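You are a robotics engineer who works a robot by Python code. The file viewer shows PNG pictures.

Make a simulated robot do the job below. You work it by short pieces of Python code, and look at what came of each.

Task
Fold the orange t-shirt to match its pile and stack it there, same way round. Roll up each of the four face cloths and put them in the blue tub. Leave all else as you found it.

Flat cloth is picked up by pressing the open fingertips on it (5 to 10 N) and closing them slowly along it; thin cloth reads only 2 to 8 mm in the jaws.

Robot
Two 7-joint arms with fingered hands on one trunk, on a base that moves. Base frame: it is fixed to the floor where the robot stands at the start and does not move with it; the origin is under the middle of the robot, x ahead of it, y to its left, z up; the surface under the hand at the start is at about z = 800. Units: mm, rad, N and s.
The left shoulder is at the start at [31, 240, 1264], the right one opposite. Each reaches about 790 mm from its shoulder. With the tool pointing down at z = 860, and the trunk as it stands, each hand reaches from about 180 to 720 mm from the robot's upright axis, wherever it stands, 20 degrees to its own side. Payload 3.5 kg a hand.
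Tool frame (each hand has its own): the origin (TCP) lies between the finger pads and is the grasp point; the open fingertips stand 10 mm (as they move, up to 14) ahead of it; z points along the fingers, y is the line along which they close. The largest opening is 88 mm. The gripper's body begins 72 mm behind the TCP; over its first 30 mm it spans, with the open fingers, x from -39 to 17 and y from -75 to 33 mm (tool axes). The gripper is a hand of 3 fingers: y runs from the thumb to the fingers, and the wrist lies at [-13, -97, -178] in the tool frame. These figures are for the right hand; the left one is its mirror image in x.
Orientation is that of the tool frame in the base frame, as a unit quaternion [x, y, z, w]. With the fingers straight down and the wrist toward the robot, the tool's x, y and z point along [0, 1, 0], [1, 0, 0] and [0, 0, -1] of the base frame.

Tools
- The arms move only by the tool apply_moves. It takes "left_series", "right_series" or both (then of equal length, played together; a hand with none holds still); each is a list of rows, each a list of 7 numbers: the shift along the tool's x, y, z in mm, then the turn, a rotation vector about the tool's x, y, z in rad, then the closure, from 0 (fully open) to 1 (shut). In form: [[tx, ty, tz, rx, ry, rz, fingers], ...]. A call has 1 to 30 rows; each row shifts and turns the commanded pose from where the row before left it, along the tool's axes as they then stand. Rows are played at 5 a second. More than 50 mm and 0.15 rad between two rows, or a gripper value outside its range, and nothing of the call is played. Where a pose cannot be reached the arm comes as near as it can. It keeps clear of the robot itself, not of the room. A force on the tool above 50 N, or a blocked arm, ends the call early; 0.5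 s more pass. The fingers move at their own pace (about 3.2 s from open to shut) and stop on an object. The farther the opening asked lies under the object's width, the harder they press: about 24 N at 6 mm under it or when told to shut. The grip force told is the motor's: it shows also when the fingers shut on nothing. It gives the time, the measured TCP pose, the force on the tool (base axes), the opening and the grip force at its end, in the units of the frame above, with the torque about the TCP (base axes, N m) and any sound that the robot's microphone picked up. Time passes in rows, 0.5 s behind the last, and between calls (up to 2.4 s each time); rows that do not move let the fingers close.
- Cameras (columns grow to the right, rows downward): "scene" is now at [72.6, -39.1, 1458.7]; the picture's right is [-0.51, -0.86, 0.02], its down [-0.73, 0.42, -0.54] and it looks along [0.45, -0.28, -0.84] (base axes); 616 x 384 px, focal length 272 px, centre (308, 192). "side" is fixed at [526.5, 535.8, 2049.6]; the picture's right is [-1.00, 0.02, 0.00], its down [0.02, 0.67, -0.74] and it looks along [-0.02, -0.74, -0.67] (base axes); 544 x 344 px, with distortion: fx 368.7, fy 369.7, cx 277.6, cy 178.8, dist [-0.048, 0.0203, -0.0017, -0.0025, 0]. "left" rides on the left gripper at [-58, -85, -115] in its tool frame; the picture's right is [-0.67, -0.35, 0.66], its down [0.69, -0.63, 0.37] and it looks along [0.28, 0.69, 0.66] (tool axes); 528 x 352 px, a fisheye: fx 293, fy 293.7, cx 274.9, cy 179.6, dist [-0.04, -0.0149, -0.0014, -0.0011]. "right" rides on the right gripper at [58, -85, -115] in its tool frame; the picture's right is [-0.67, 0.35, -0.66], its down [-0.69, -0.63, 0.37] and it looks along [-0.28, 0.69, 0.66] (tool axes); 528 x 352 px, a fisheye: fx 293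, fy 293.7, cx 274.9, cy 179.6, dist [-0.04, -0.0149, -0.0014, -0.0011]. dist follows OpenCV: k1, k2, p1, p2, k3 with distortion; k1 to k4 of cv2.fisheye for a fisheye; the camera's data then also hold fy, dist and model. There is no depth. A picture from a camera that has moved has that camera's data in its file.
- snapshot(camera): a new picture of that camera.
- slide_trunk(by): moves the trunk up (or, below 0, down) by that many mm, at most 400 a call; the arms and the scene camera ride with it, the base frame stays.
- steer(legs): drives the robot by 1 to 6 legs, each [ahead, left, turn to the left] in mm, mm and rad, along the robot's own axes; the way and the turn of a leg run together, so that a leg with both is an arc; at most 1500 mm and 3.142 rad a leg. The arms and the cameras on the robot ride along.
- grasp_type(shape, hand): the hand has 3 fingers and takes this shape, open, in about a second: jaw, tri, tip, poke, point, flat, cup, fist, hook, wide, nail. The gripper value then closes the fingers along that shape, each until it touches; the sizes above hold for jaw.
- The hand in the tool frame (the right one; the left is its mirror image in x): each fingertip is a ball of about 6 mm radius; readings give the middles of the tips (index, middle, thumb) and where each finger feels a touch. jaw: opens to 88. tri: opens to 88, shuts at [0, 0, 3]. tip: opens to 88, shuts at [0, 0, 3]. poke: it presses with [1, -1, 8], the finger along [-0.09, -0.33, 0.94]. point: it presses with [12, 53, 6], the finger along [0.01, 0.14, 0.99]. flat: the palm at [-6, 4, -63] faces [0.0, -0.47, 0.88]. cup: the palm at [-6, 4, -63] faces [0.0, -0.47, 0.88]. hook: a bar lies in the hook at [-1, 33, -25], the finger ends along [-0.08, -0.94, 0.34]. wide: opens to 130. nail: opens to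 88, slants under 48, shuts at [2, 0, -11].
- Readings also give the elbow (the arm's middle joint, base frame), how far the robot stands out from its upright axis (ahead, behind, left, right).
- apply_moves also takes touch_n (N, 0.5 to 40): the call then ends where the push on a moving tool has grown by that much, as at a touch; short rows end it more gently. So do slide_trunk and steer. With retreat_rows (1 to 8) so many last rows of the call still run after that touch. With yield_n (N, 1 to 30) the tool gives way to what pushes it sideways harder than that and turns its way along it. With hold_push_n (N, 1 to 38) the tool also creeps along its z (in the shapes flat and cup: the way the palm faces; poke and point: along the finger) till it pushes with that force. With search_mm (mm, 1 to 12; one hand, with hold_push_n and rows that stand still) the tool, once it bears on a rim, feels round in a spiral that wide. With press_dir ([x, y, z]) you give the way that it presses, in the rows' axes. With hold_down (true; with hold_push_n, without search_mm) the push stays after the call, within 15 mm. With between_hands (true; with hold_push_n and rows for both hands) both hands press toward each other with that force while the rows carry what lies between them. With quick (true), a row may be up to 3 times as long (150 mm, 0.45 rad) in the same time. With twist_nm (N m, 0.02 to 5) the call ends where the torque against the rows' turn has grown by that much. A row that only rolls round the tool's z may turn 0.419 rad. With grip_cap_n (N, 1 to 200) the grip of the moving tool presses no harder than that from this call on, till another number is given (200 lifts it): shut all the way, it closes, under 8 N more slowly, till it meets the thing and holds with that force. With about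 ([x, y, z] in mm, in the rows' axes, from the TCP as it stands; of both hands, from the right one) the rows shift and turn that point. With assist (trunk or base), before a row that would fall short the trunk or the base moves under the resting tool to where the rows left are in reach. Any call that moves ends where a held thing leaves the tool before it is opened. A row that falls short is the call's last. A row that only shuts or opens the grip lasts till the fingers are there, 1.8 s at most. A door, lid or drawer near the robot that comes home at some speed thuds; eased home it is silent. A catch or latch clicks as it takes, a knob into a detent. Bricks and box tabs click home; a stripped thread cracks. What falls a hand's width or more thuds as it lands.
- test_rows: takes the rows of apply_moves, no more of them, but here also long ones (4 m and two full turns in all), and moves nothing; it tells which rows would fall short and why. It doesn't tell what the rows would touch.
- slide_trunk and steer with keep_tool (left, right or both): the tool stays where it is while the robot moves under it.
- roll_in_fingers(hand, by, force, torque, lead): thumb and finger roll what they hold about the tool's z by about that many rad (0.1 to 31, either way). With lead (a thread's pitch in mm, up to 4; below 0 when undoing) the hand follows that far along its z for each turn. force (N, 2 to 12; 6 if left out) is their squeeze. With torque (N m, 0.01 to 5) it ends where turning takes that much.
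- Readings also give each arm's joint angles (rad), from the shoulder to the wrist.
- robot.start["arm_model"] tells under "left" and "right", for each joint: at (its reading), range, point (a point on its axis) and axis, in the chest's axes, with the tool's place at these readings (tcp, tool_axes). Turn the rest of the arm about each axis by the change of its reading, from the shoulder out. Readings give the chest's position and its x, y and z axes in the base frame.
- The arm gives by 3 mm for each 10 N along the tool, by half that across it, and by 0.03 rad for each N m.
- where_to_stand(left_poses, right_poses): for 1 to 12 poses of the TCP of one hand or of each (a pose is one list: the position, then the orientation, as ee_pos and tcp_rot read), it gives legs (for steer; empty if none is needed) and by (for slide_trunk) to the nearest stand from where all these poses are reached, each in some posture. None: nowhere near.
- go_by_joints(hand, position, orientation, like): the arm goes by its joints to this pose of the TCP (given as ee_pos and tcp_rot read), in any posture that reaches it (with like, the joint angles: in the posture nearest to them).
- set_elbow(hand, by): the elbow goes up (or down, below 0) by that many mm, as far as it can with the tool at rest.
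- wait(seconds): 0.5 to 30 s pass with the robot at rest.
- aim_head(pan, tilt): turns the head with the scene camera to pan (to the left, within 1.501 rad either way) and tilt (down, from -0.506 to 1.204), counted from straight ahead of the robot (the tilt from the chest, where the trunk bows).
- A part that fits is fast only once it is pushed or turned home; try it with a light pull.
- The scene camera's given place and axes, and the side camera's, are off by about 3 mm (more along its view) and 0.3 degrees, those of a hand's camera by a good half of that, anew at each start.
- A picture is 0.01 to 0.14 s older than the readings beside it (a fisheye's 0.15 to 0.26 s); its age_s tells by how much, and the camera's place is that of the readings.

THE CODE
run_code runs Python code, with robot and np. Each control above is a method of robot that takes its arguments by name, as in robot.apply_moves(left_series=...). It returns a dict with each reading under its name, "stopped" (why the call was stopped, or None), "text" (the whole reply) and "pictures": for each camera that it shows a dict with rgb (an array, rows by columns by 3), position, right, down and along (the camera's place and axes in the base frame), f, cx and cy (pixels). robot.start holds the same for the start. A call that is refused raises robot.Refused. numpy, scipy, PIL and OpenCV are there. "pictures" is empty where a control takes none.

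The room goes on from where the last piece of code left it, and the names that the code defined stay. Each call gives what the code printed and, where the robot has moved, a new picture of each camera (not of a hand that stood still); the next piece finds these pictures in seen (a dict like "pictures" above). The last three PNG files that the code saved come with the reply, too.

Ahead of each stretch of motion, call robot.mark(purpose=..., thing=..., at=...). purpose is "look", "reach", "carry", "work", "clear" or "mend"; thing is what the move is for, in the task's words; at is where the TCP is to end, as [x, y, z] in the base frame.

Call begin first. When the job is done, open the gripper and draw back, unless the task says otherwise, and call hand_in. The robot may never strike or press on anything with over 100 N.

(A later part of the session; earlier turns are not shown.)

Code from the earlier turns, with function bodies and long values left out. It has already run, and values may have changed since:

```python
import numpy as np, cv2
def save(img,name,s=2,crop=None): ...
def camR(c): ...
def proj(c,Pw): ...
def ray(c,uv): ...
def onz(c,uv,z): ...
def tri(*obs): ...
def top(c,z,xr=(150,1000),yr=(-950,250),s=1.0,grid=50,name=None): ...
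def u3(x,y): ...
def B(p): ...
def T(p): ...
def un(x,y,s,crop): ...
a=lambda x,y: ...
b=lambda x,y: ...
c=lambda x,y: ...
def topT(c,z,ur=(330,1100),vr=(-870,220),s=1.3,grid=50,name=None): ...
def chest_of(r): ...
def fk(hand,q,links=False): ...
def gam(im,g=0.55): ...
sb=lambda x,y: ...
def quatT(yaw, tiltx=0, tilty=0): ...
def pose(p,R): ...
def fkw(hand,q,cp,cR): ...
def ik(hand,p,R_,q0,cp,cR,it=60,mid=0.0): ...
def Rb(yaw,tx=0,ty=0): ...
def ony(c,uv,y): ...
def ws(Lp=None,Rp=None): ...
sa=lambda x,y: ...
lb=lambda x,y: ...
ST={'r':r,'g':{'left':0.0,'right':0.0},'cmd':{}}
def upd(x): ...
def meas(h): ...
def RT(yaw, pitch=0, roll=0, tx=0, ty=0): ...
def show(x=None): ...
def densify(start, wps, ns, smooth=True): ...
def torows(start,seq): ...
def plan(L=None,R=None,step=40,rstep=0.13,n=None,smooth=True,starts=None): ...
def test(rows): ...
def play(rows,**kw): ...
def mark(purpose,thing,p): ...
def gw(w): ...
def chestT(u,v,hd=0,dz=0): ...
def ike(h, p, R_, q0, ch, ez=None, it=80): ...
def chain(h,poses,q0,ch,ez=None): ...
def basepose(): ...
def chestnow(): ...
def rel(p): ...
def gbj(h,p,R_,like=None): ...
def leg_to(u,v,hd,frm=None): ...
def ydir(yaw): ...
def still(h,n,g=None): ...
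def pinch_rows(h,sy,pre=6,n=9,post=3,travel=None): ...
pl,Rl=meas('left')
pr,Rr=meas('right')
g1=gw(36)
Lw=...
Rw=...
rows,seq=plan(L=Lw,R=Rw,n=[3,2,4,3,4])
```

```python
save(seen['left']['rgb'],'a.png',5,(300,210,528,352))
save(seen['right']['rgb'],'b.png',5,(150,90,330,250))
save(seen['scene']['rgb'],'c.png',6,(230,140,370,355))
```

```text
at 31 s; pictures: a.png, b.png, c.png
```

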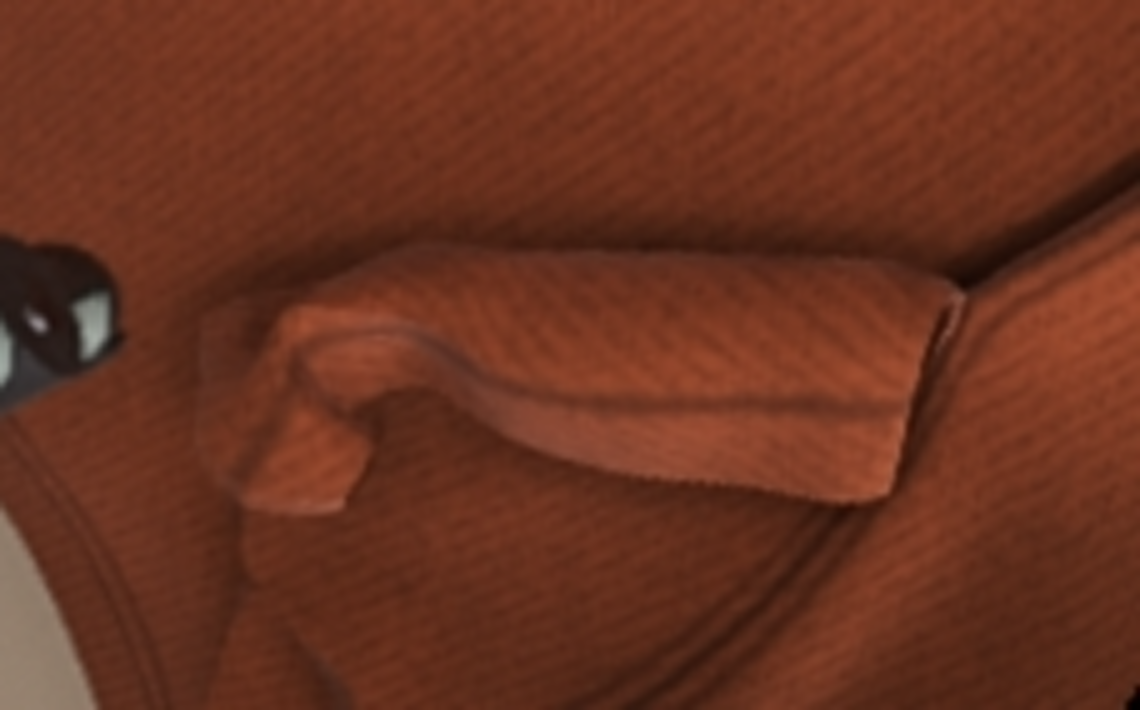

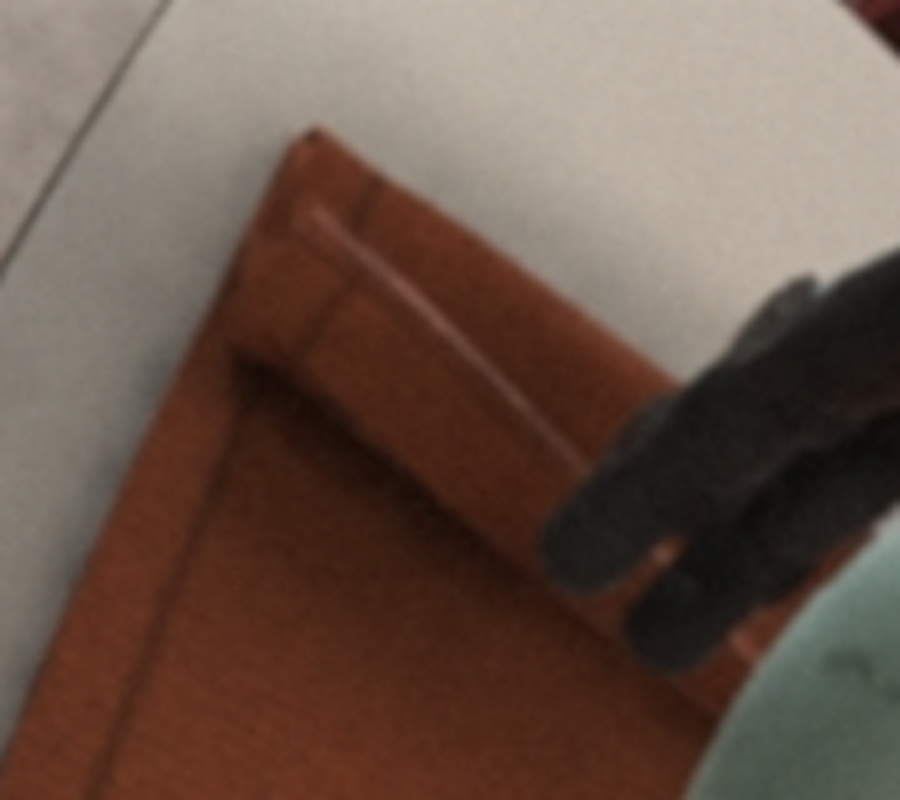

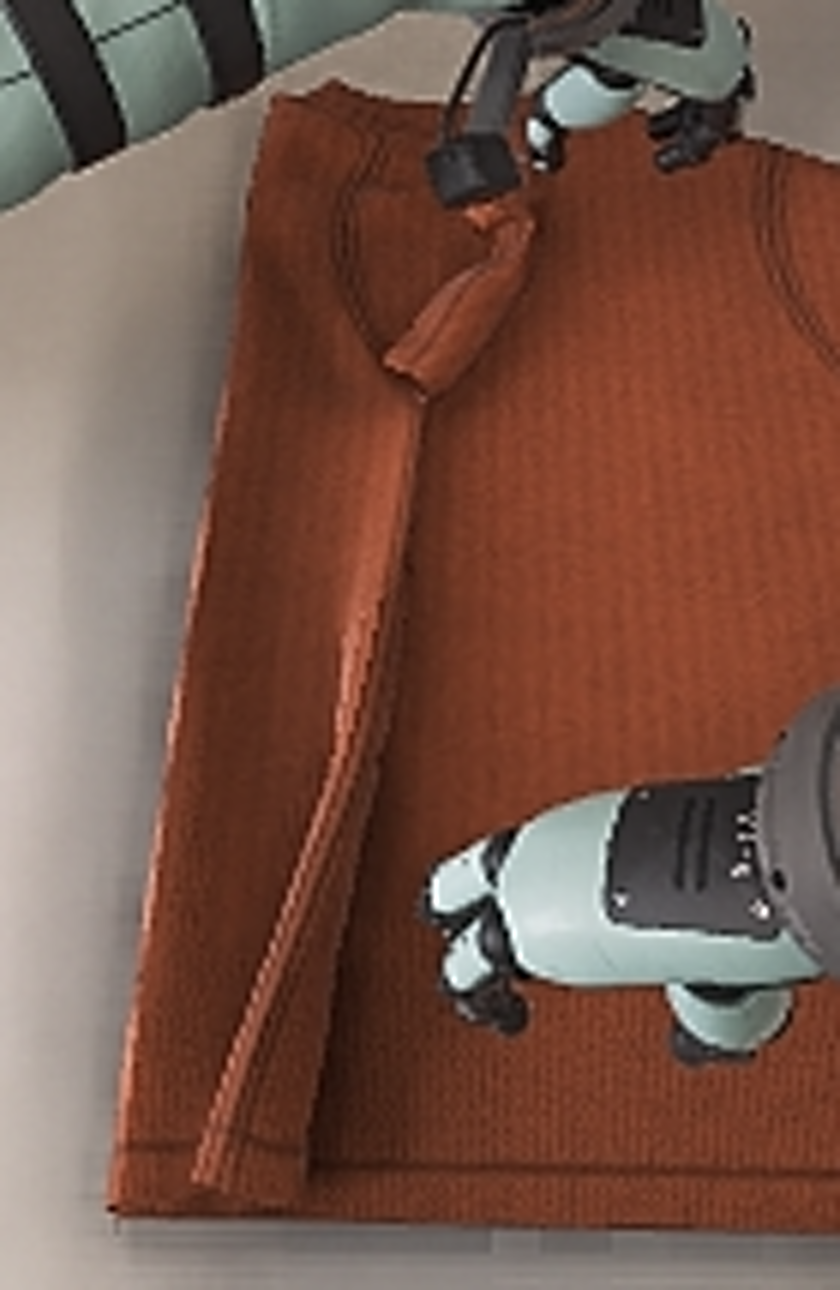

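```python
A=lambda x,y:un(x,y,5,(300,210)); Bq=lambda x,y:un(x,y,5,(150,90)); C=lambda x,y:un(x,y,6,(230,140))
sc=seen['scene']; lc=seen['left']; rc=seen['right']
for nm,p,c2,q in [('cuff low',C(387,362),lc,A(888,495)),('pit',C(428,398),lc,A(963,293)),('cuff top',C(468,215),lc,A(345,508)),('cuff kink',C(497,245),lc,A(400,390)),
   ('hem leg corner',C(195,1182),rc,Bq(305,205)),('fold corner',C(110,1212),rc,Bq(315,128)),('stitch at axis',C(308,1150),rc,Bq(300,365))]:
    x,e=tri((sc,p),(c2,q)); print(nm,T(x).round(0),e)
for nm,q in [('cuff low',A(888,495)),('pit',A(963,293)),('cuff top',A(345,508)),('kink',A(400,390)),('edge mid',A(620,470)),('axis mid',A(620,250)),('axis top',A(420,245)),('axis end',A(205,310))]:
    print(nm,T(onz(lc,q,815)).round(0))
```

```text
cuff low [716. -73. 816.] [1.5, 1.5]
pit [698. -91. 815.] [0.5, 0.5]
cuff top [ 782. -107.  833.] [1.5, 1.5]
cuff kink [ 778. -119.  817.] [1.4, 1.4]
hem leg corner [412. -28. 817.] [1.6, 1.6]
fold corner [407.  -3. 810.] [0.1, 0.1]
stitch at axis [421. -60. 818.] [0.3, 0.3]
cuff low [717. -72. 815.]
pit [698. -91. 815.]
cuff top [ 798. -104.  815.]
kink [ 780. -118.  815.]
edge mid [752. -92. 815.]
axis mid [ 738. -120.  815.]
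axis top [ 766. -135.  815.]
axis end [ 808. -144.  815.]
at 31 s; pictures: none, as the robot has not moved
```

```python
RLs=RT(-80,15,0); RRs=RT(82,0,-12)
Lw=[((778,-75,858),RLs,g1),((779,-60,822),RLs,g1),((764,-190,821),RLs,g1),((730,-205,885),RT(-70,10),g1)]
Rw=[((434,-52,858),RRs,g1),((434,-38,824.5),RRs,g1),((436,-125,823.5),RRs,g1),((470,-190,885),RT(70),g1)]
rows,seq=plan(L=Lw,R=Rw,n=[4,3,9,3])
if test(rows):
    mark("work","orange t-shirt",Lw[2][0])
    play(rows); show()
    topT(robot.snapshot(camera='scene')['pictures']['scene'],808,(340,950),(-420,230),1.9,name='a.png')
```

```text
19 rows; ['every row is in reach']
t 35.4 stopped: None
left p [ 730.3 -204.7  884.6] y [ 0.34 -0.94  0.06] z [ 0.17  0.   -0.98] F [-0.6 -1.3  1.6] w 34.5 f 0.1 elb [ 506.  124. 1038.] q [1.321, 0.3, -0.946, 1.203, 1.389, -1.136, 0.073]
right p [ 469.9 -189.5  885.6] y [0.34 0.94 0.  ] z [-0.  0. -1.] F [-1.6  0.2  0.1] w 35.1 f 0.1 elb [ 425. -565. 1125.] q [1.29, 1.189, -1.388, 2.487, 1.211, -0.935, 0.775]
base [ 147. -107.] -0.5 chest [ 166. -107. 1138.] [0.9323, -0.3266, -0.1553] [-216.0, 239.0] [620.0, 260.0, 310.0, 530.0]
  > left joints allow a turn about the tool's z of: [0.698, -1.92]
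  > right joints allow a turn about the tool's z of: [0.0, -4.712]
at 35 s; pictures: scene, right, left, side, a.png
```

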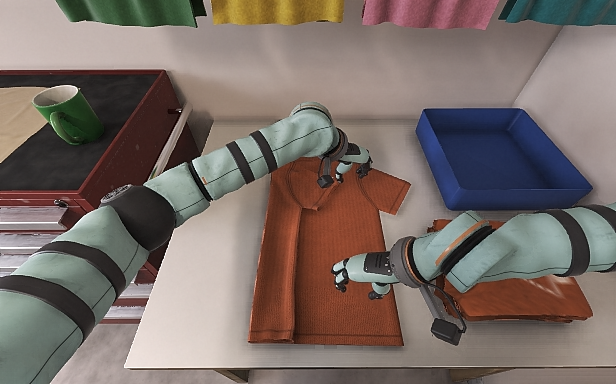

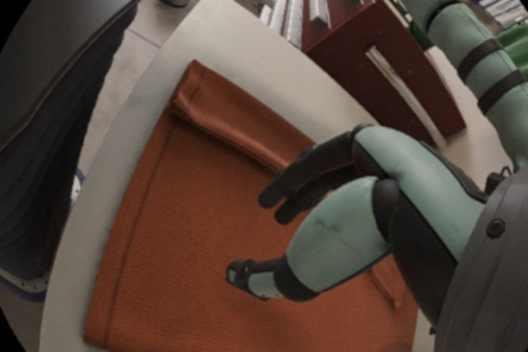

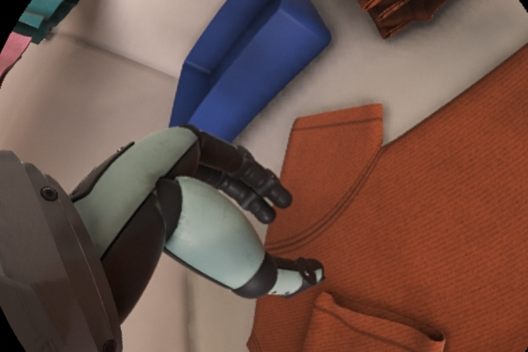

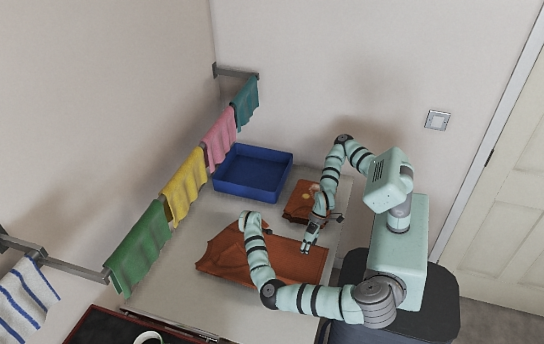

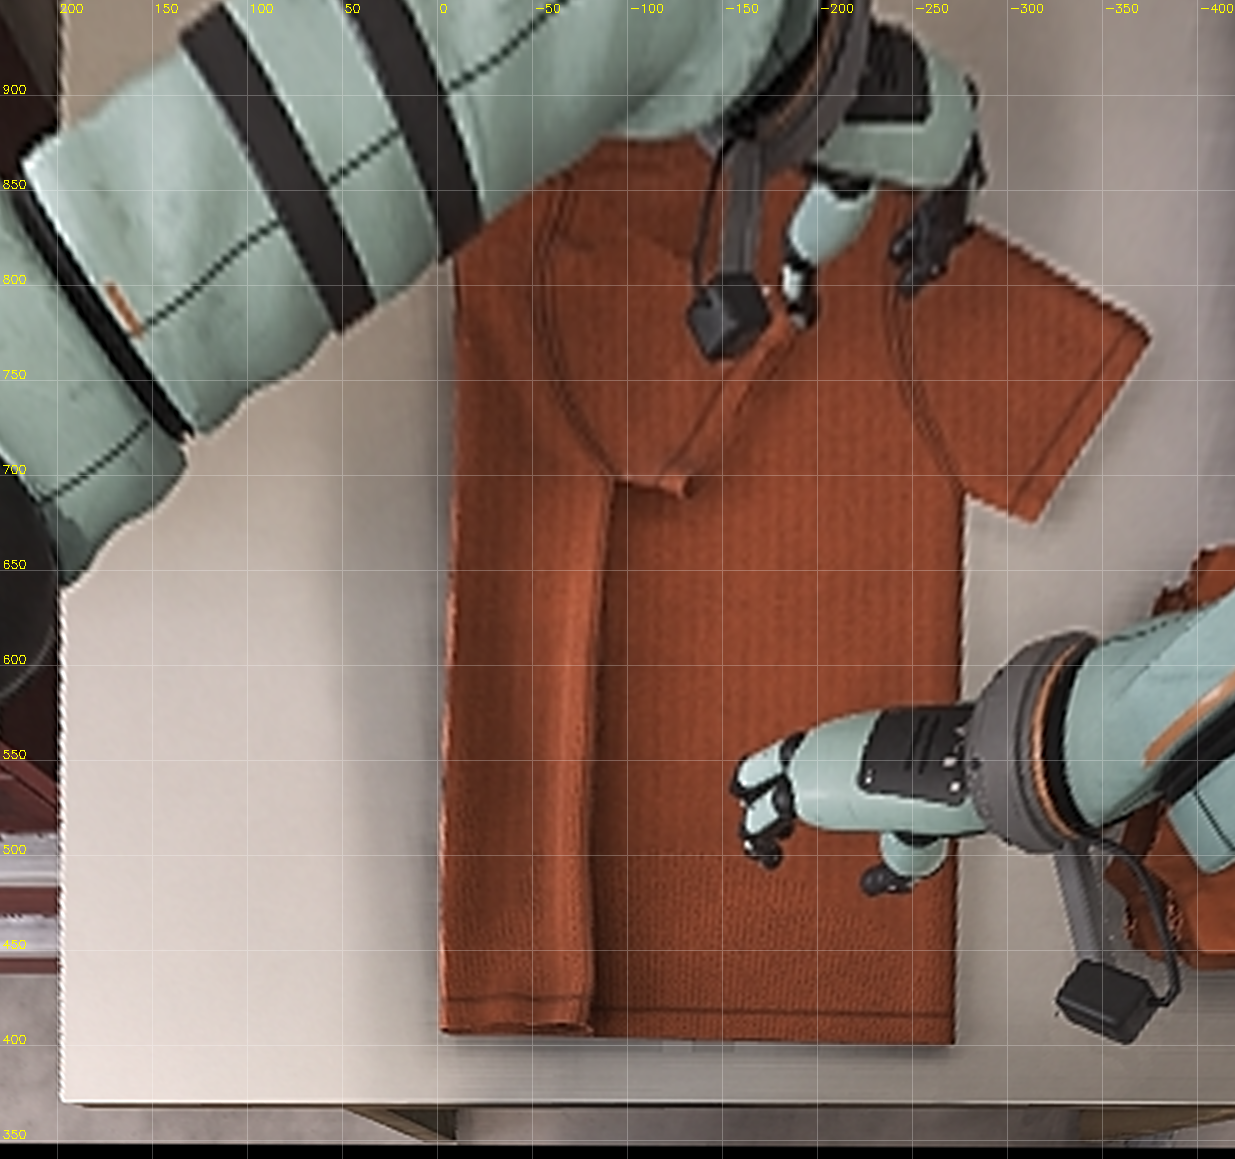

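```python
def pinch_rows(h,sy,pre=7,post=4,travel=None,stepw=4.0):
    g=ST['g'][h]; w=88*(1-g); tr=(w-8)/2 if travel is None else travel
    ws=list(np.arange(w-stepw,12.4,-stepw)); n=len(ws)+2
    rows=[[0,0,0,0,0,0,g]]*pre+[[0,sy*tr/n,0,0,0,0,g]]
    rows+=[[0,sy*tr/n,0,0,0,0,gw(x)] for x in ws]+[[0,sy*tr/n,0,0,0,0,1.0]]
    return rows+[[0,0,0,0,0,0,1.0]]*post
g0=gw(30)
pL=np.array([421,-250,814.]); RL=RT(-78); pR=np.array([753,-336,814.]); RR=RT(50)
Lw=[((620,-160,895),RT(-72,5),g0),((470,-200,885),RL,g0),(pL+[0,0,30],RL,g0),(pL,RL,g0)]
Rw=[((560,-330,905),RT(62),g0),((710,-345,890),RR,g0),(pR+[0,0,30],RR,g0),(pR,RR,g0)]
rows,seq=plan(L=Lw,R=Rw,n=[5,5,4,4])
if test(rows):
    mark("reach","orange t-shirt",pR)
    play(rows); show()
    if not ST['r']['stopped']:
        play({'left':pinch_rows('left',-1),'right':pinch_rows('right',+1)},hold_push_n=6); show()
    topT(robot.snapshot(camera='scene')['pictures']['scene'],806,(340,950),(-420,230),1.9,name='a.png')
```

```text
18 rows; ['every row is in reach']
t 39.8 stopped: None
left p [ 419.8 -249.4  815.2] y [ 0.2  -0.98  0.  ] z [-0. -0. -1.] F [-0.3 -0.7  2.6] w 31.0 f 0.1 elb [459. 130. 954.] q [1.051, 0.246, -1.3, 1.986, 1.044, -1.41, 0.888]
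right p [ 752.3 -337.2  814.4] y [0.64 0.77 0.  ] z [ 0.  0. -1.] F [-0.5 -0.2  0.8] w 30.7 f 0.0 elb [ 450. -533. 1091.] q [1.244, 1.011, -1.333, 1.29, 2.039, -0.744, -0.356]
base [ 147. -107.] -0.5 chest [ 165. -108. 1139.] [0.9325, -0.3266, -0.1539] [-216.0, 239.0] [650.0, 260.0, 310.0, 490.0]
  > left joints allow a turn about the tool's z of: [2.443, -1.047]
  > right joints allow a turn about the tool's z of: [0.175, -0.873]
t 43.7 stopped: None
left p [ 417.2 -239.4  809.6] y [ 0.2  -0.98  0.  ] z [-0.   -0.01 -1.  ] F [-0.5 -2.6  7.4] w 5.2 f 24.2 elb [455. 141. 950.] q [1.028, 0.276, -1.309, 2.011, 1.023, -1.395, 0.878]
right p [ 760.  -327.4  810.3] y [0.64 0.77 0.01] z [ 0.01  0.   -1.  ] F [-1.9 -0.6  6.2] w 4.6 f 24.1 elb [ 457. -522. 1085.] q [1.246, 0.965, -1.326, 1.236, 2.039, -0.747, -0.365]
base [ 147. -107.] -0.5 chest [ 164. -107. 1139.] [0.9327, -0.3267, -0.1527] [-216.0, 239.0] [650.0, 260.0, 320.0, 480.0]
  > left_mean force: [-1.34, -3.08, 7.4]
  > right_mean force: [-2.65, -0.21, 6.65]
  > left joints allow a turn about the tool's z of: [2.618, -1.047]
  > right joints allow a turn about the tool's z of: [0.175, -0.698]
at 44 s; pictures: scene, right, left, side, a.png
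```

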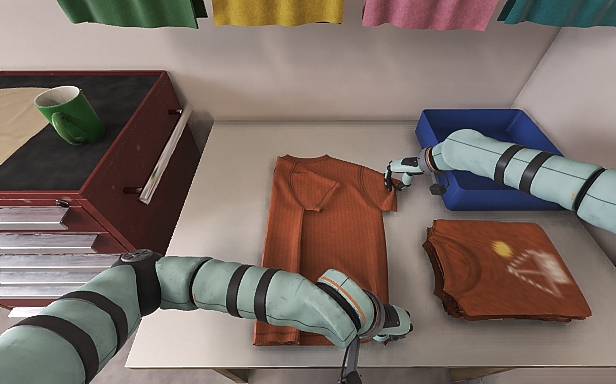

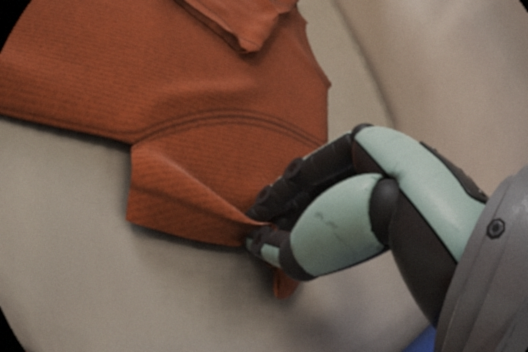

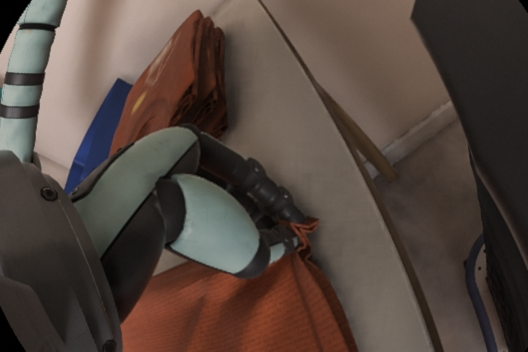

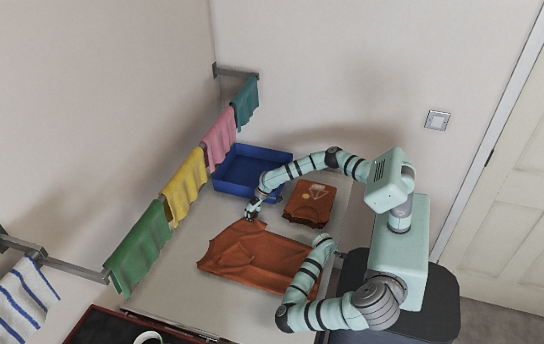

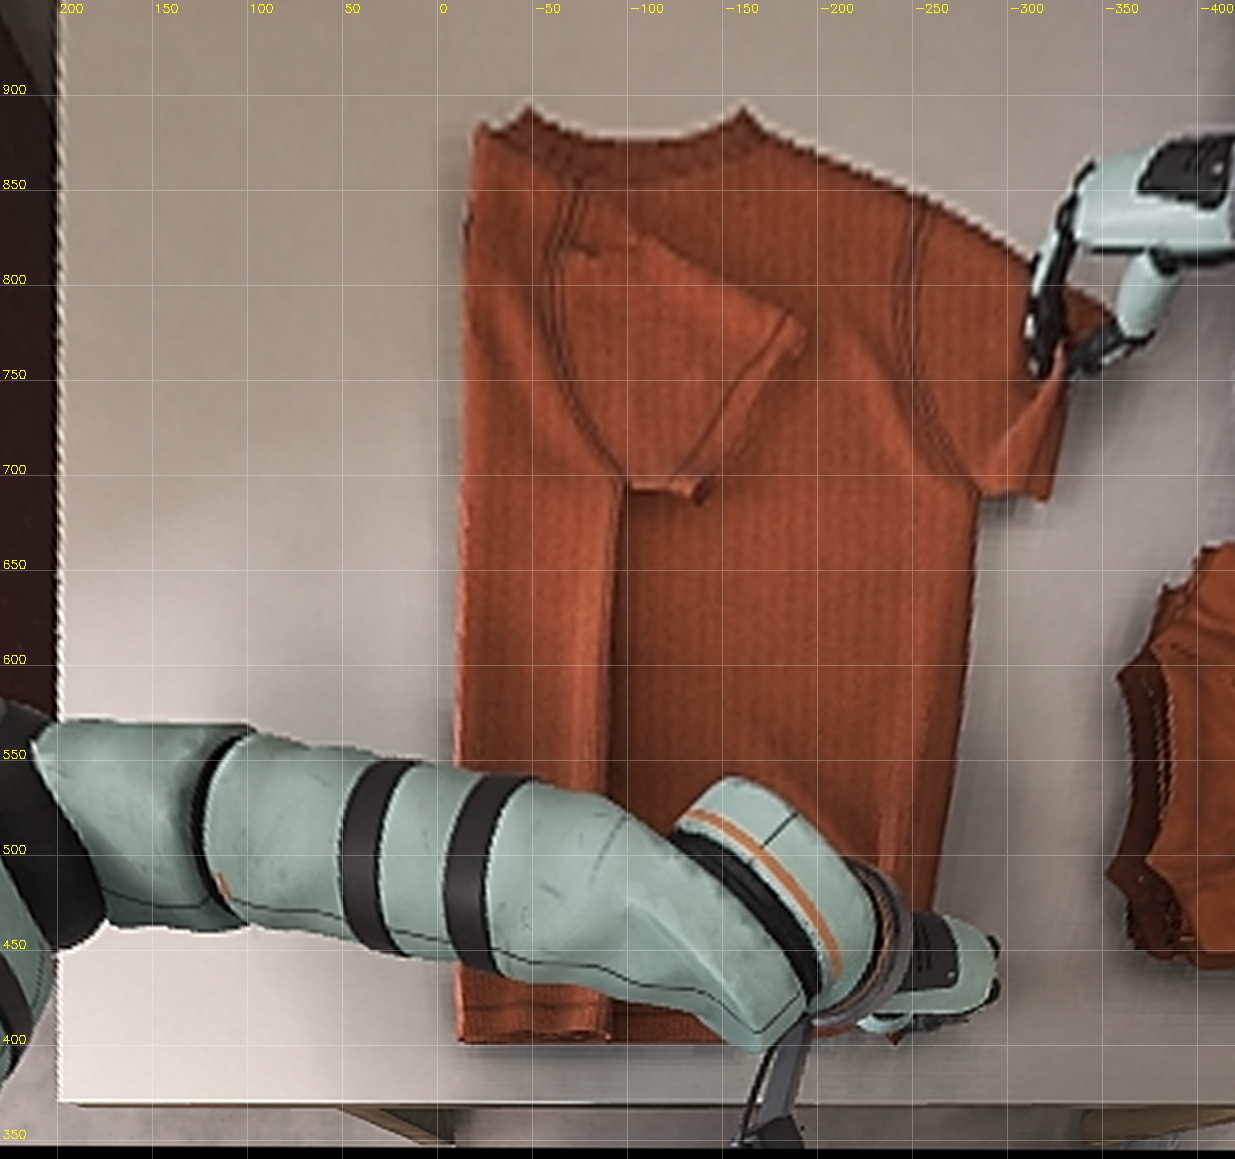

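```python
Lw=[];Rw=[]
for th in (30,60,90,120,150,172):
    t=np.radians(th); f=th/172
    Rw.append(((760+2*f,-218-109*np.cos(t),812+4*f+102*np.sin(t)),RT(50+25*f,18*f,0),1))
    Lw.append(((417,-212-27*np.cos(t),815+6*f+30*np.sin(t)**0.8),RT(-78-7*f,0,-5*f),1))
rows,seq=plan(L=Lw,R=Rw,n=[3,3,3,3,3,3])
if test(rows):
    mark("work","orange t-shirt",Rw[-1][0])
    play(rows); show()
    topT(robot.snapshot(camera='scene')['pictures']['scene'],808,(340,950),(-420,230),1.9,name='a.png')
```

```text
18 rows; ['every row is in reach']
t 49.1 stopped: None
left p [ 417.9 -185.1  824.5] y [ 0.08 -0.99  0.08] z [-0.   -0.08 -1.  ] F [-0.1 -1.2  1.7] w 2.0 f 24.3 elb [450. 211. 959.] q [0.977, 0.503, -1.264, 2.196, 1.075, -1.244, 0.658]
right p [ 763.2 -111.2  825.8] y [0.25 0.97 0.08] z [ 0.31 -0.01 -0.95] F [-2.2 -0.   2. ] w 3.2 f 23.7 elb [ 508. -412. 1076.] q [1.401, 0.586, -1.403, 1.234, 1.623, -0.606, -0.337]
base [ 147. -107.] -0.5 chest [ 166. -106. 1138.] [0.9324, -0.3267, -0.1544] [-216.0, 239.0] [640.0, 260.0, 380.0, 380.0]
  > left joints allow a turn about the tool's z of: [4.712, -1.396]
  > right joints allow a turn about the tool's z of: [0.0, -0.873]
at 49 s; pictures: scene, right, left, side, a.png
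```

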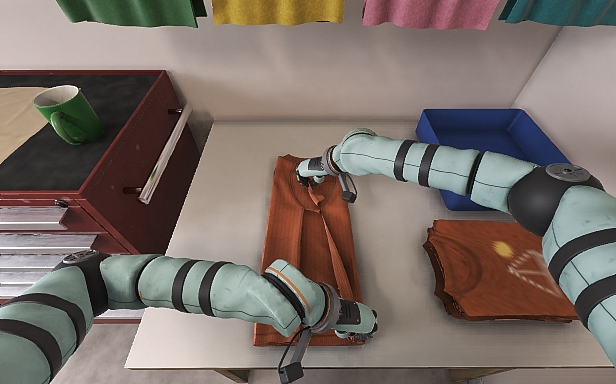

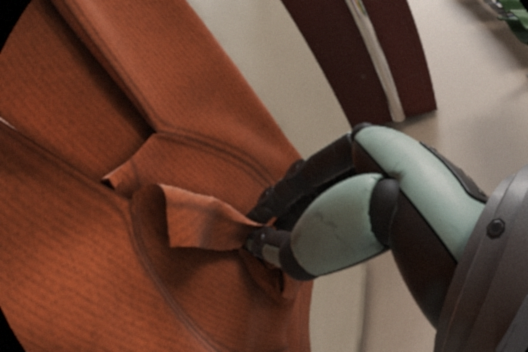

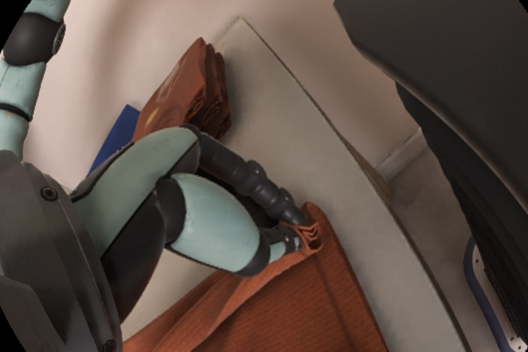

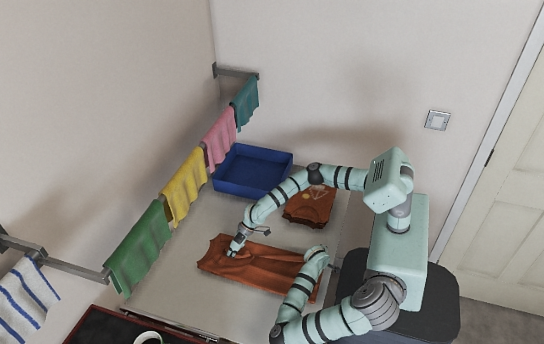

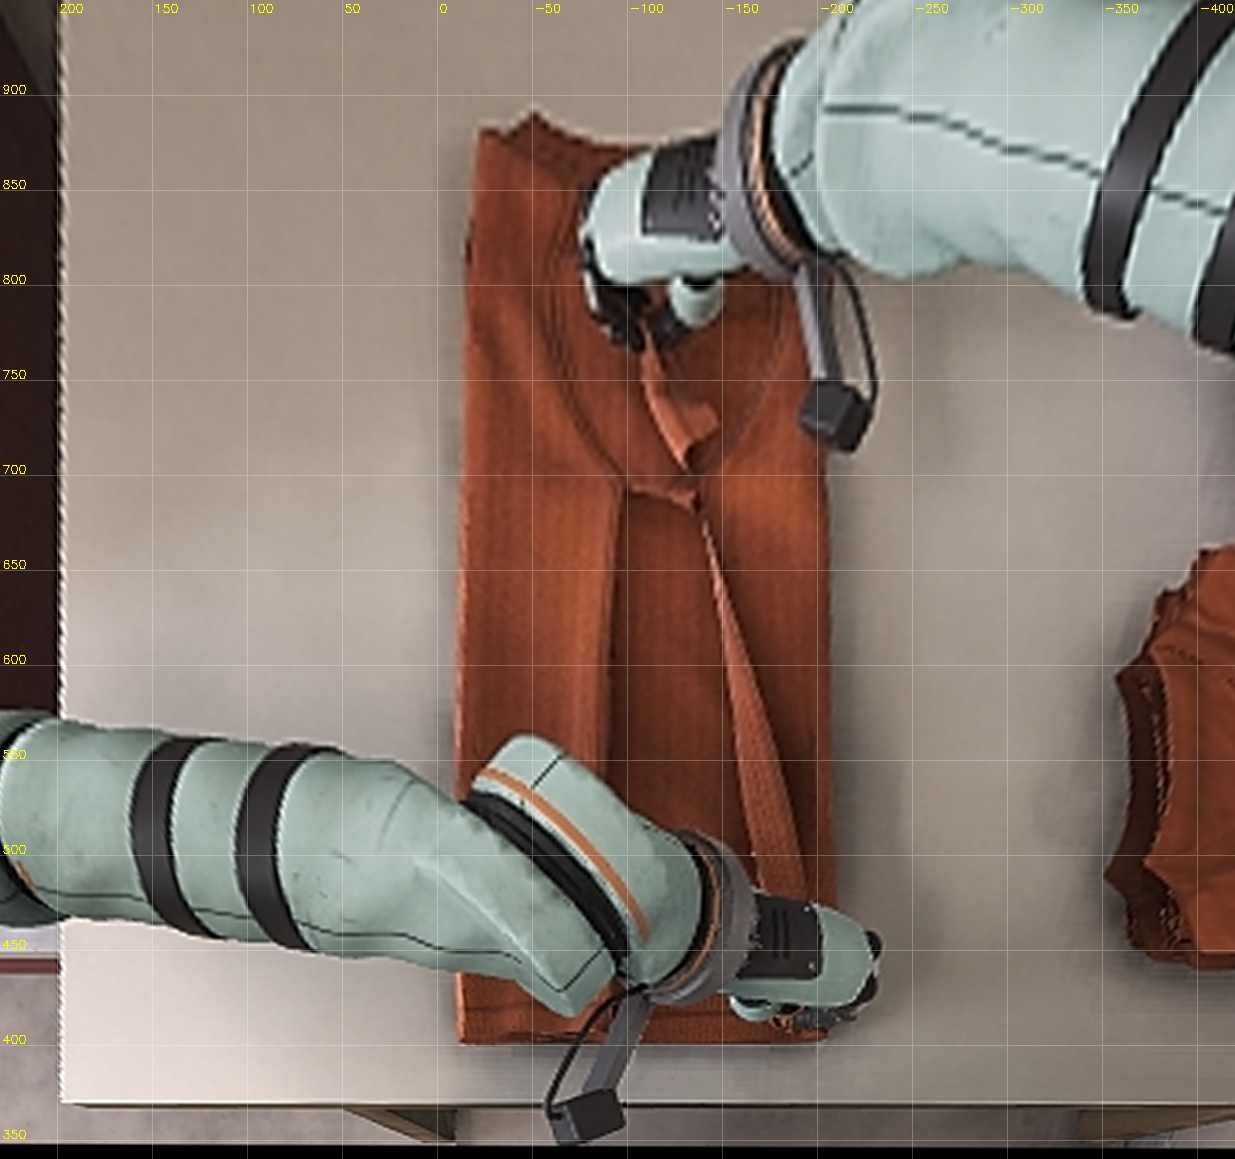

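```python
pl,Rl=meas('left'); pr,Rr=meas('right')
gl=gw(24); gr=gw(34)
Lw=[(pl+[2,3,0],RT(-85,0,0),gl),(pl+[5,8,-1],RT(-85,0,8),gl),((428,-112,823.5),RT(-85,0,12),gl),((440,-75,880),RT(-75,0,0),gw(34))]
Rw=[(pr+[0,2,3],RT(75,18,6),gr),(pr+[0,6,6],RT(75,18,14),gr),((760,-22,832),RT(75,18,18),gr),((715,-90,900),RT(70,12,0),gw(34))]
rows,seq=plan(L=Lw,R=Rw,n=[5,2,8,4])
if test(rows):
    mark("clear","orange t-shirt",Rw[-1][0])
    play(rows); show()
    topT(robot.snapshot(camera='scene')['pictures']['scene'],808,(340,950),(-420,230),1.9,name='a.png')
```

```text
19 rows; ['every row is in reach']
t 53.5 stopped: None
left p [439.8 -74.1 878.5] y [ 0.26 -0.97  0.  ] z [ 0.01 -0.   -1.  ] F [-0.2 -2.6 -1. ] w 32.2 f 0.1 elb [ 437.  308. 1027.] q [1.018, 0.89, -1.122, 2.487, 1.264, -1.332, 0.824]
right p [714.6 -89.9 899.8] y [0.33 0.94 0.07] z [ 0.2  -0.   -0.98] F [-2.4 -0.3  1.3] w 30.7 f 0.0 elb [ 513. -424. 1148.] q [1.618, 0.702, -1.525, 1.524, 1.588, -0.67, 0.145]
base [ 147. -107.] -0.5 chest [ 166. -106. 1139.] [0.9324, -0.3268, -0.1542] [-216.0, 239.0] [600.0, 260.0, 480.0, 390.0]
  > left joints allow a turn about the tool's z of: [4.887, 0.0]
  > right joints allow a turn about the tool's z of: [0.0, -1.396]
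at 54 s; pictures: scene, right, left, side, a.png
```

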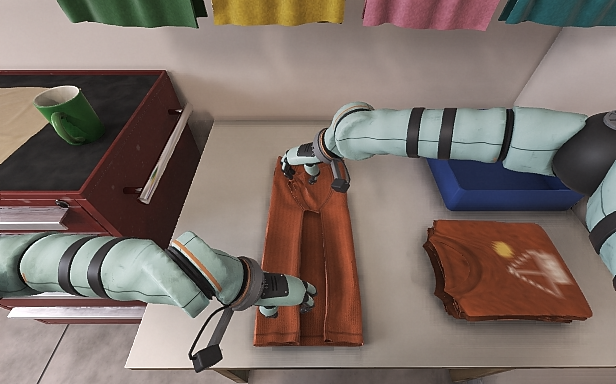

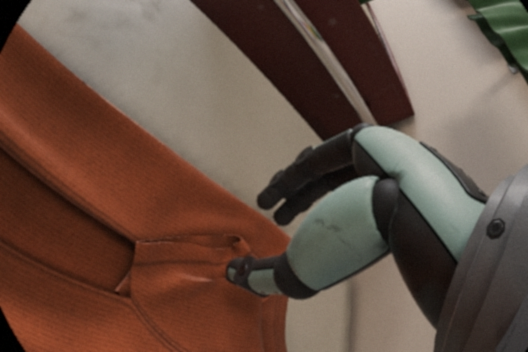

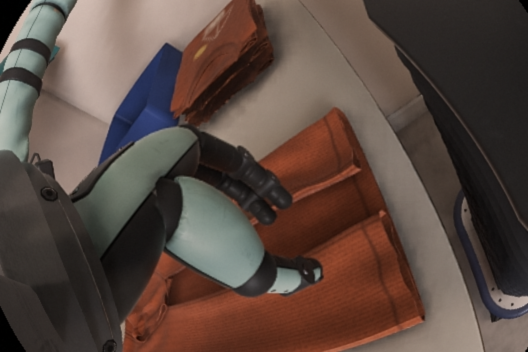

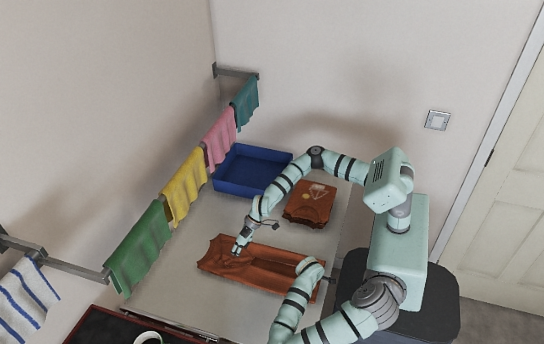

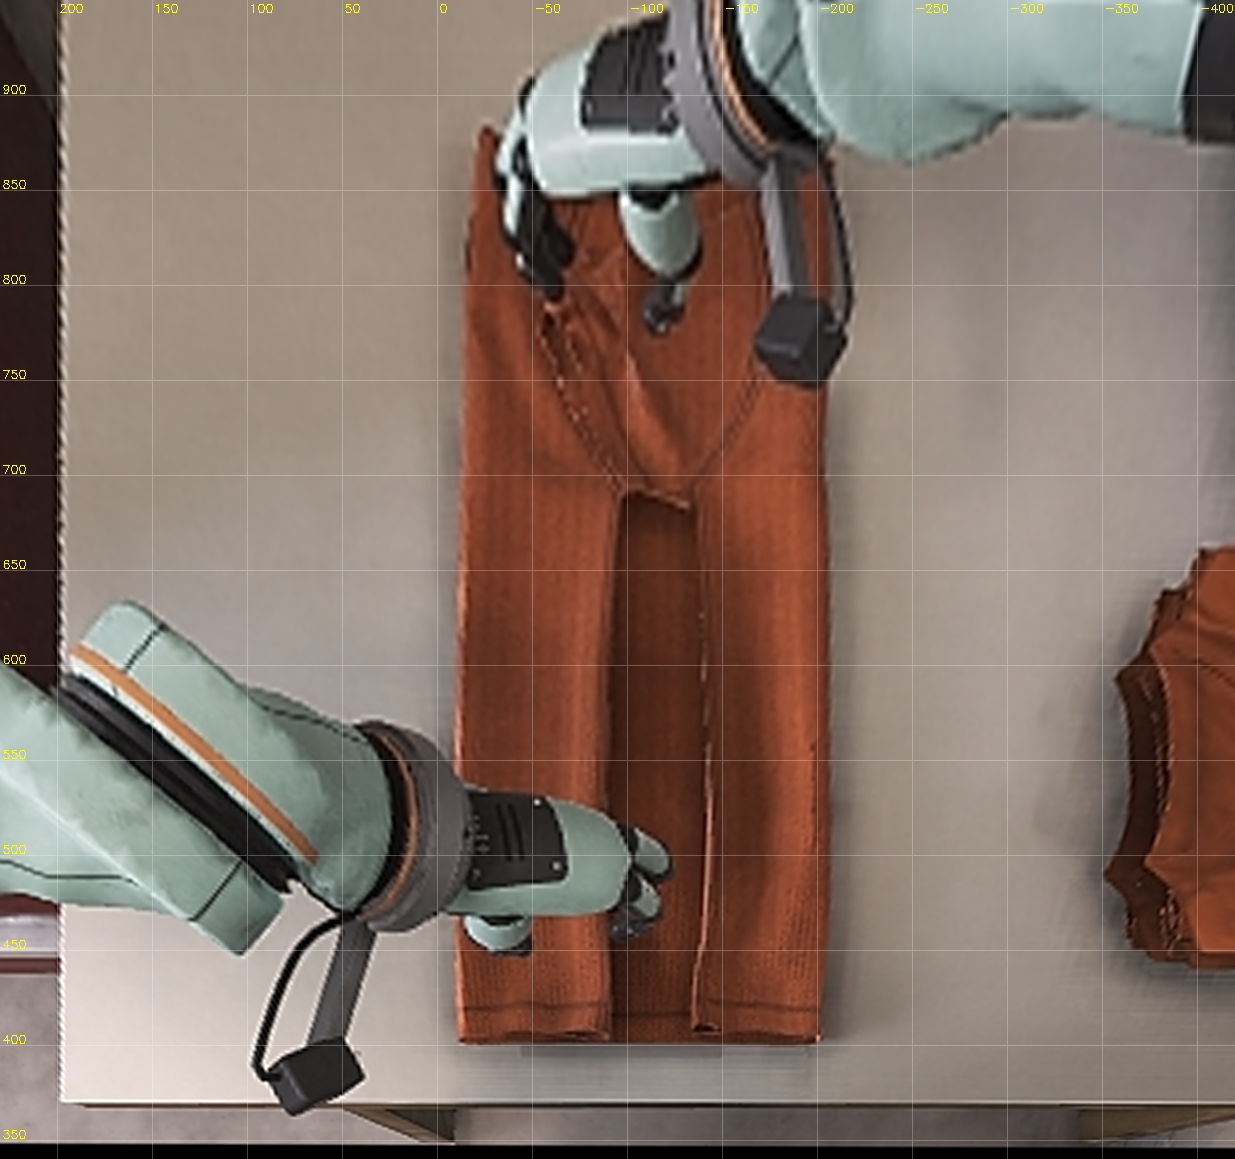

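```python
g0=gw(32)
pL=np.array([419,-25,818.]); RL=RT(-68); pR=np.array([419,-187,818.]); RR=RT(68)
Lw=[((432,-40,880),RL,g0),(pL+[0,0,32],RL,g0),(pL,RL,g0)]
Rw=[((560,-185,905),RT(68,5),g0),(pR+[8,0,40],RR,g0),(pR,RR,g0)]
rows,seq=plan(L=Lw,R=Rw,n=[5,5,4])
def foldway(h,pe,yaw0,yaw1,pitch1,u0=423,u1=843):
    W=[];sg=1 if h=='left' else -1
    for th in (20,45,70,95,120,145,165,180):
        t=np.radians(th); f=th/180
        v=(-37 if h=='left' else -175)+f*(-6 if h=='left' else -4)
        W.append((((u0+u1)/2-(u1-u0)/2*np.cos(t)*(1-0.06*np.sin(t)),v,812+26*f+172*np.sin(t)),RT(-sg*(yaw0+(yaw1-yaw0)*f),pitch1*max(0,(f-.3)/.7)),1))
    return W
# dry run of the whole way
for pitch1 in (15,25,35):
    Lw2=Lw+foldway('left',0,68,55,pitch1); Rw2=Rw+foldway('right',0,68,55,pitch1)
    rr,_=plan(L=Lw2,R=Rw2,step=1000,rstep=10,smooth=False) if False else ({h:torows(meas(h),[(np.array(p,float),R_,g) for p,R_,g in w]) for h,w in (('left',Lw2),('right',Rw2))},0)
    print(pitch1); test(rr)
```

```text
15
11 rows; ['left hand would fall short: row 1, 2, 3, 4 (row 1: joint 4, 6 at its end (1 is at the shoulder); short by 10.0 mm and 0.035 rad; another posture of the arm reaches the last pose; with assist the robot looks for a place from which the rows are in reach)', 'right hand would fall short: row 2, 4 (row 2: joint 4 at its end (1 is at the shoulder); short by 12.0 mm and 0.0 rad; another posture of the arm reaches the last pose; with assist the robot looks for a place from which the rows are in reach)']
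25
11 rows; ['left hand would fall short: row 1, 2, 3, 4 (row 1: joint 4, 6 at its end (1 is at the shoulder); short by 10.0 mm and 0.035 rad; another posture of the arm reaches the last pose; with assist the robot looks for a place from which the rows are in reach)', 'right hand would fall short: row 2, 4 (row 2: joint 4 at its end (1 is at the shoulder); short by 12.0 mm and 0.0 rad; another posture of the arm reaches the last pose; with assist the robot looks for a place from which the rows are in reach)']
35
11 rows; ['left hand would fall short: row 1, 2, 3, 4 (row 1: joint 4, 6 at its end (1 is at the shoulder); short by 10.0 mm and 0.035 rad; another posture of the arm reaches the last pose; with assist the robot looks for a place from which the rows are in reach)', 'right hand would fall short: row 2, 4 (row 2: joint 4 at its end (1 is at the shoulder); short by 12.0 mm and 0.0 rad; another posture of the arm reaches the last pose; with assist the robot looks for a place from which the rows are in reach)']
at 54 s; pictures: scene, side
```

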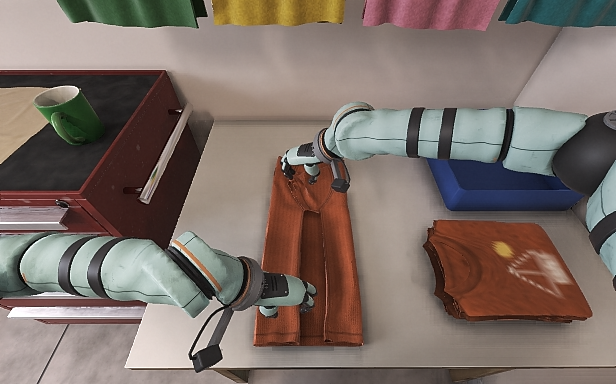

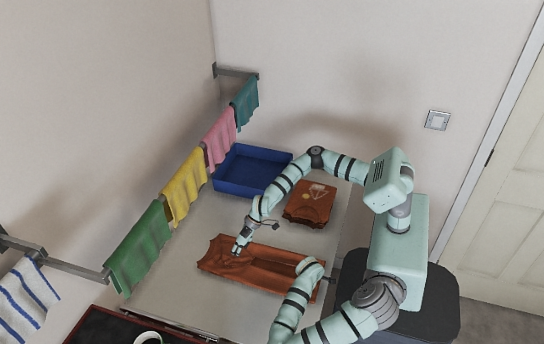

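```python
def longrows(L=None,R=None):
    return {h:torows(meas(h),[(np.array(p,float),R_,g) for p,R_,g in w]) for h,w in (('left',L),('right',R)) if w}
def foldway(h,yaw0,yaw1,pitch0,pitch1,u0=423,u1=843):
    W=[];sg=1 if h=='left' else -1
    for th in (20,45,70,95,120,145,165,180):
        t=np.radians(th); f=th/180
        v=(-37 if h=='left' else -175)+f*(-6 if h=='left' else -4)
        W.append((((u0+u1)/2-(u1-u0)/2*np.cos(t)*(1-0.10*np.sin(t)),v,812+26*f+168*np.sin(t)),RT(-sg*(yaw0+(yaw1-yaw0)*f),pitch0+(pitch1-pitch0)*max(0,(f-.25)/.75)),1))
    return W
for yaw,p0,p1 in ((85,-8,15),(80,-12,10),(85,-15,20)):
    RL=RT(-yaw,p0); RR=RT(yaw,p0)
    Lw=[((436,-42,868),RL,g0),(pL+[2,0,25],RL,g0),(pL,RL,g0)]
    Rw=[((560,-185,895),RT(75,0),g0),(pR+[8,0,32],RR,g0),(pR,RR,g0)]
    print(yaw,p0,p1); test(longrows(Lw+foldway('left',yaw,55,p0,p1),Rw+foldway('right',yaw,55,p0,p1)))
```

```text
85 -8 15
11 rows; ['every row is in reach']
80 -12 10
11 rows; ['every row is in reach']
85 -15 20
11 rows; ['every row is in reach']
at 54 s; pictures: scene, side
```

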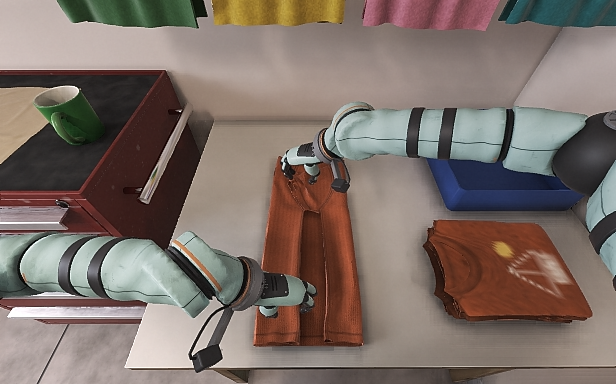

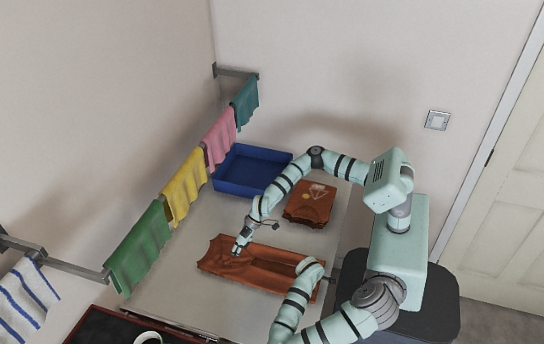

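```python
RL=RT(-85,-8); RR=RT(85,-8); pL=np.array([418,-27,817.]); pR=np.array([418,-186,817.])
Lw=[((436,-45,868),RL,g0),(pL+[2,0,25],RL,g0),(pL,RL,g0)]
Rw=[((560,-182,895),RT(75,0),g0),(pR+[8,0,32],RR,g0),(pR,RR,g0)]
rows,seq=plan(L=Lw,R=Rw,n=[5,5,4])
if test(rows):
    mark("reach","orange t-shirt",pR)
    play(rows); show()
    if not ST['r']['stopped']:
        play({'left':pinch_rows('left',+1,travel=13),'right':pinch_rows('right',+1,travel=13)},hold_push_n=6); show()
    topT(robot.snapshot(camera='scene')['pictures']['scene'],806,(340,950),(-420,230),1.9,name='a.png')
```

```text
14 rows; ['every row is in reach']
t 56.8 stopped: None
left p [417.4 -27.1 817.3] y [ 0.09 -1.   -0.01] z [-0.14 -0.   -0.99] F [-0.2 -1.1  1. ] w 31.6 f 0.1 elb [ 389.  352. 1019.] q [0.838, 1.042, -1.148, 2.374, 1.442, -1.059, 0.257]
right p [ 417.8 -185.6  816.7] y [ 0.09  1.   -0.01] z [-0.14 -0.   -0.99] F [-2.9 -1.2  1.2] w 30.2 f 0.1 elb [ 440. -548. 1105.] q [1.295, 1.094, -1.658, 2.374, 1.244, -0.67, 0.38]
base [ 147. -107.] -0.5 chest [ 165. -106. 1138.] [0.9324, -0.3268, -0.1546] [-216.0, 239.0] [380.0, 260.0, 520.0, 510.0]
  > left joints allow a turn about the tool's z of: [4.538, -0.524]
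  > right joints allow a turn about the tool's z of: [0.524, -0.175]
t 60.7 stopped: None
left p [417.7 -41.3 812.5] y [ 0.09 -1.   -0.01] z [-0.14 -0.01 -0.99] F [ 0.1 -0.3  7.3] w 6.7 f 23.6 elb [ 396.  340. 1008.] q [0.846, 0.984, -1.164, 2.349, 1.407, -1.077, 0.293]
right p [ 417.8 -172.4  811.8] y [ 0.09  1.   -0.01] z [-0.14  0.   -0.99] F [-1.3 -2.1  7.1] w 7.5 f 23.9 elb [ 447. -538. 1094.] q [1.279, 1.038, -1.642, 2.349, 1.213, -0.696, 0.431]
base [ 147. -107.] -0.5 chest [ 164. -106. 1138.] [0.9325, -0.3268, -0.154] [-216.0, 239.0] [380.0, 260.0, 510.0, 500.0]
  > left_mean force: [-0.25, 0.53, 7.54]
  > right_mean force: [-2.73, -0.93, 6.89]
  > left joints allow a turn about the tool's z of: [4.538, -0.698]
  > right joints allow a turn about the tool's z of: [0.698, -0.175]
at 62 s; pictures: scene, right, left, side, a.png
```

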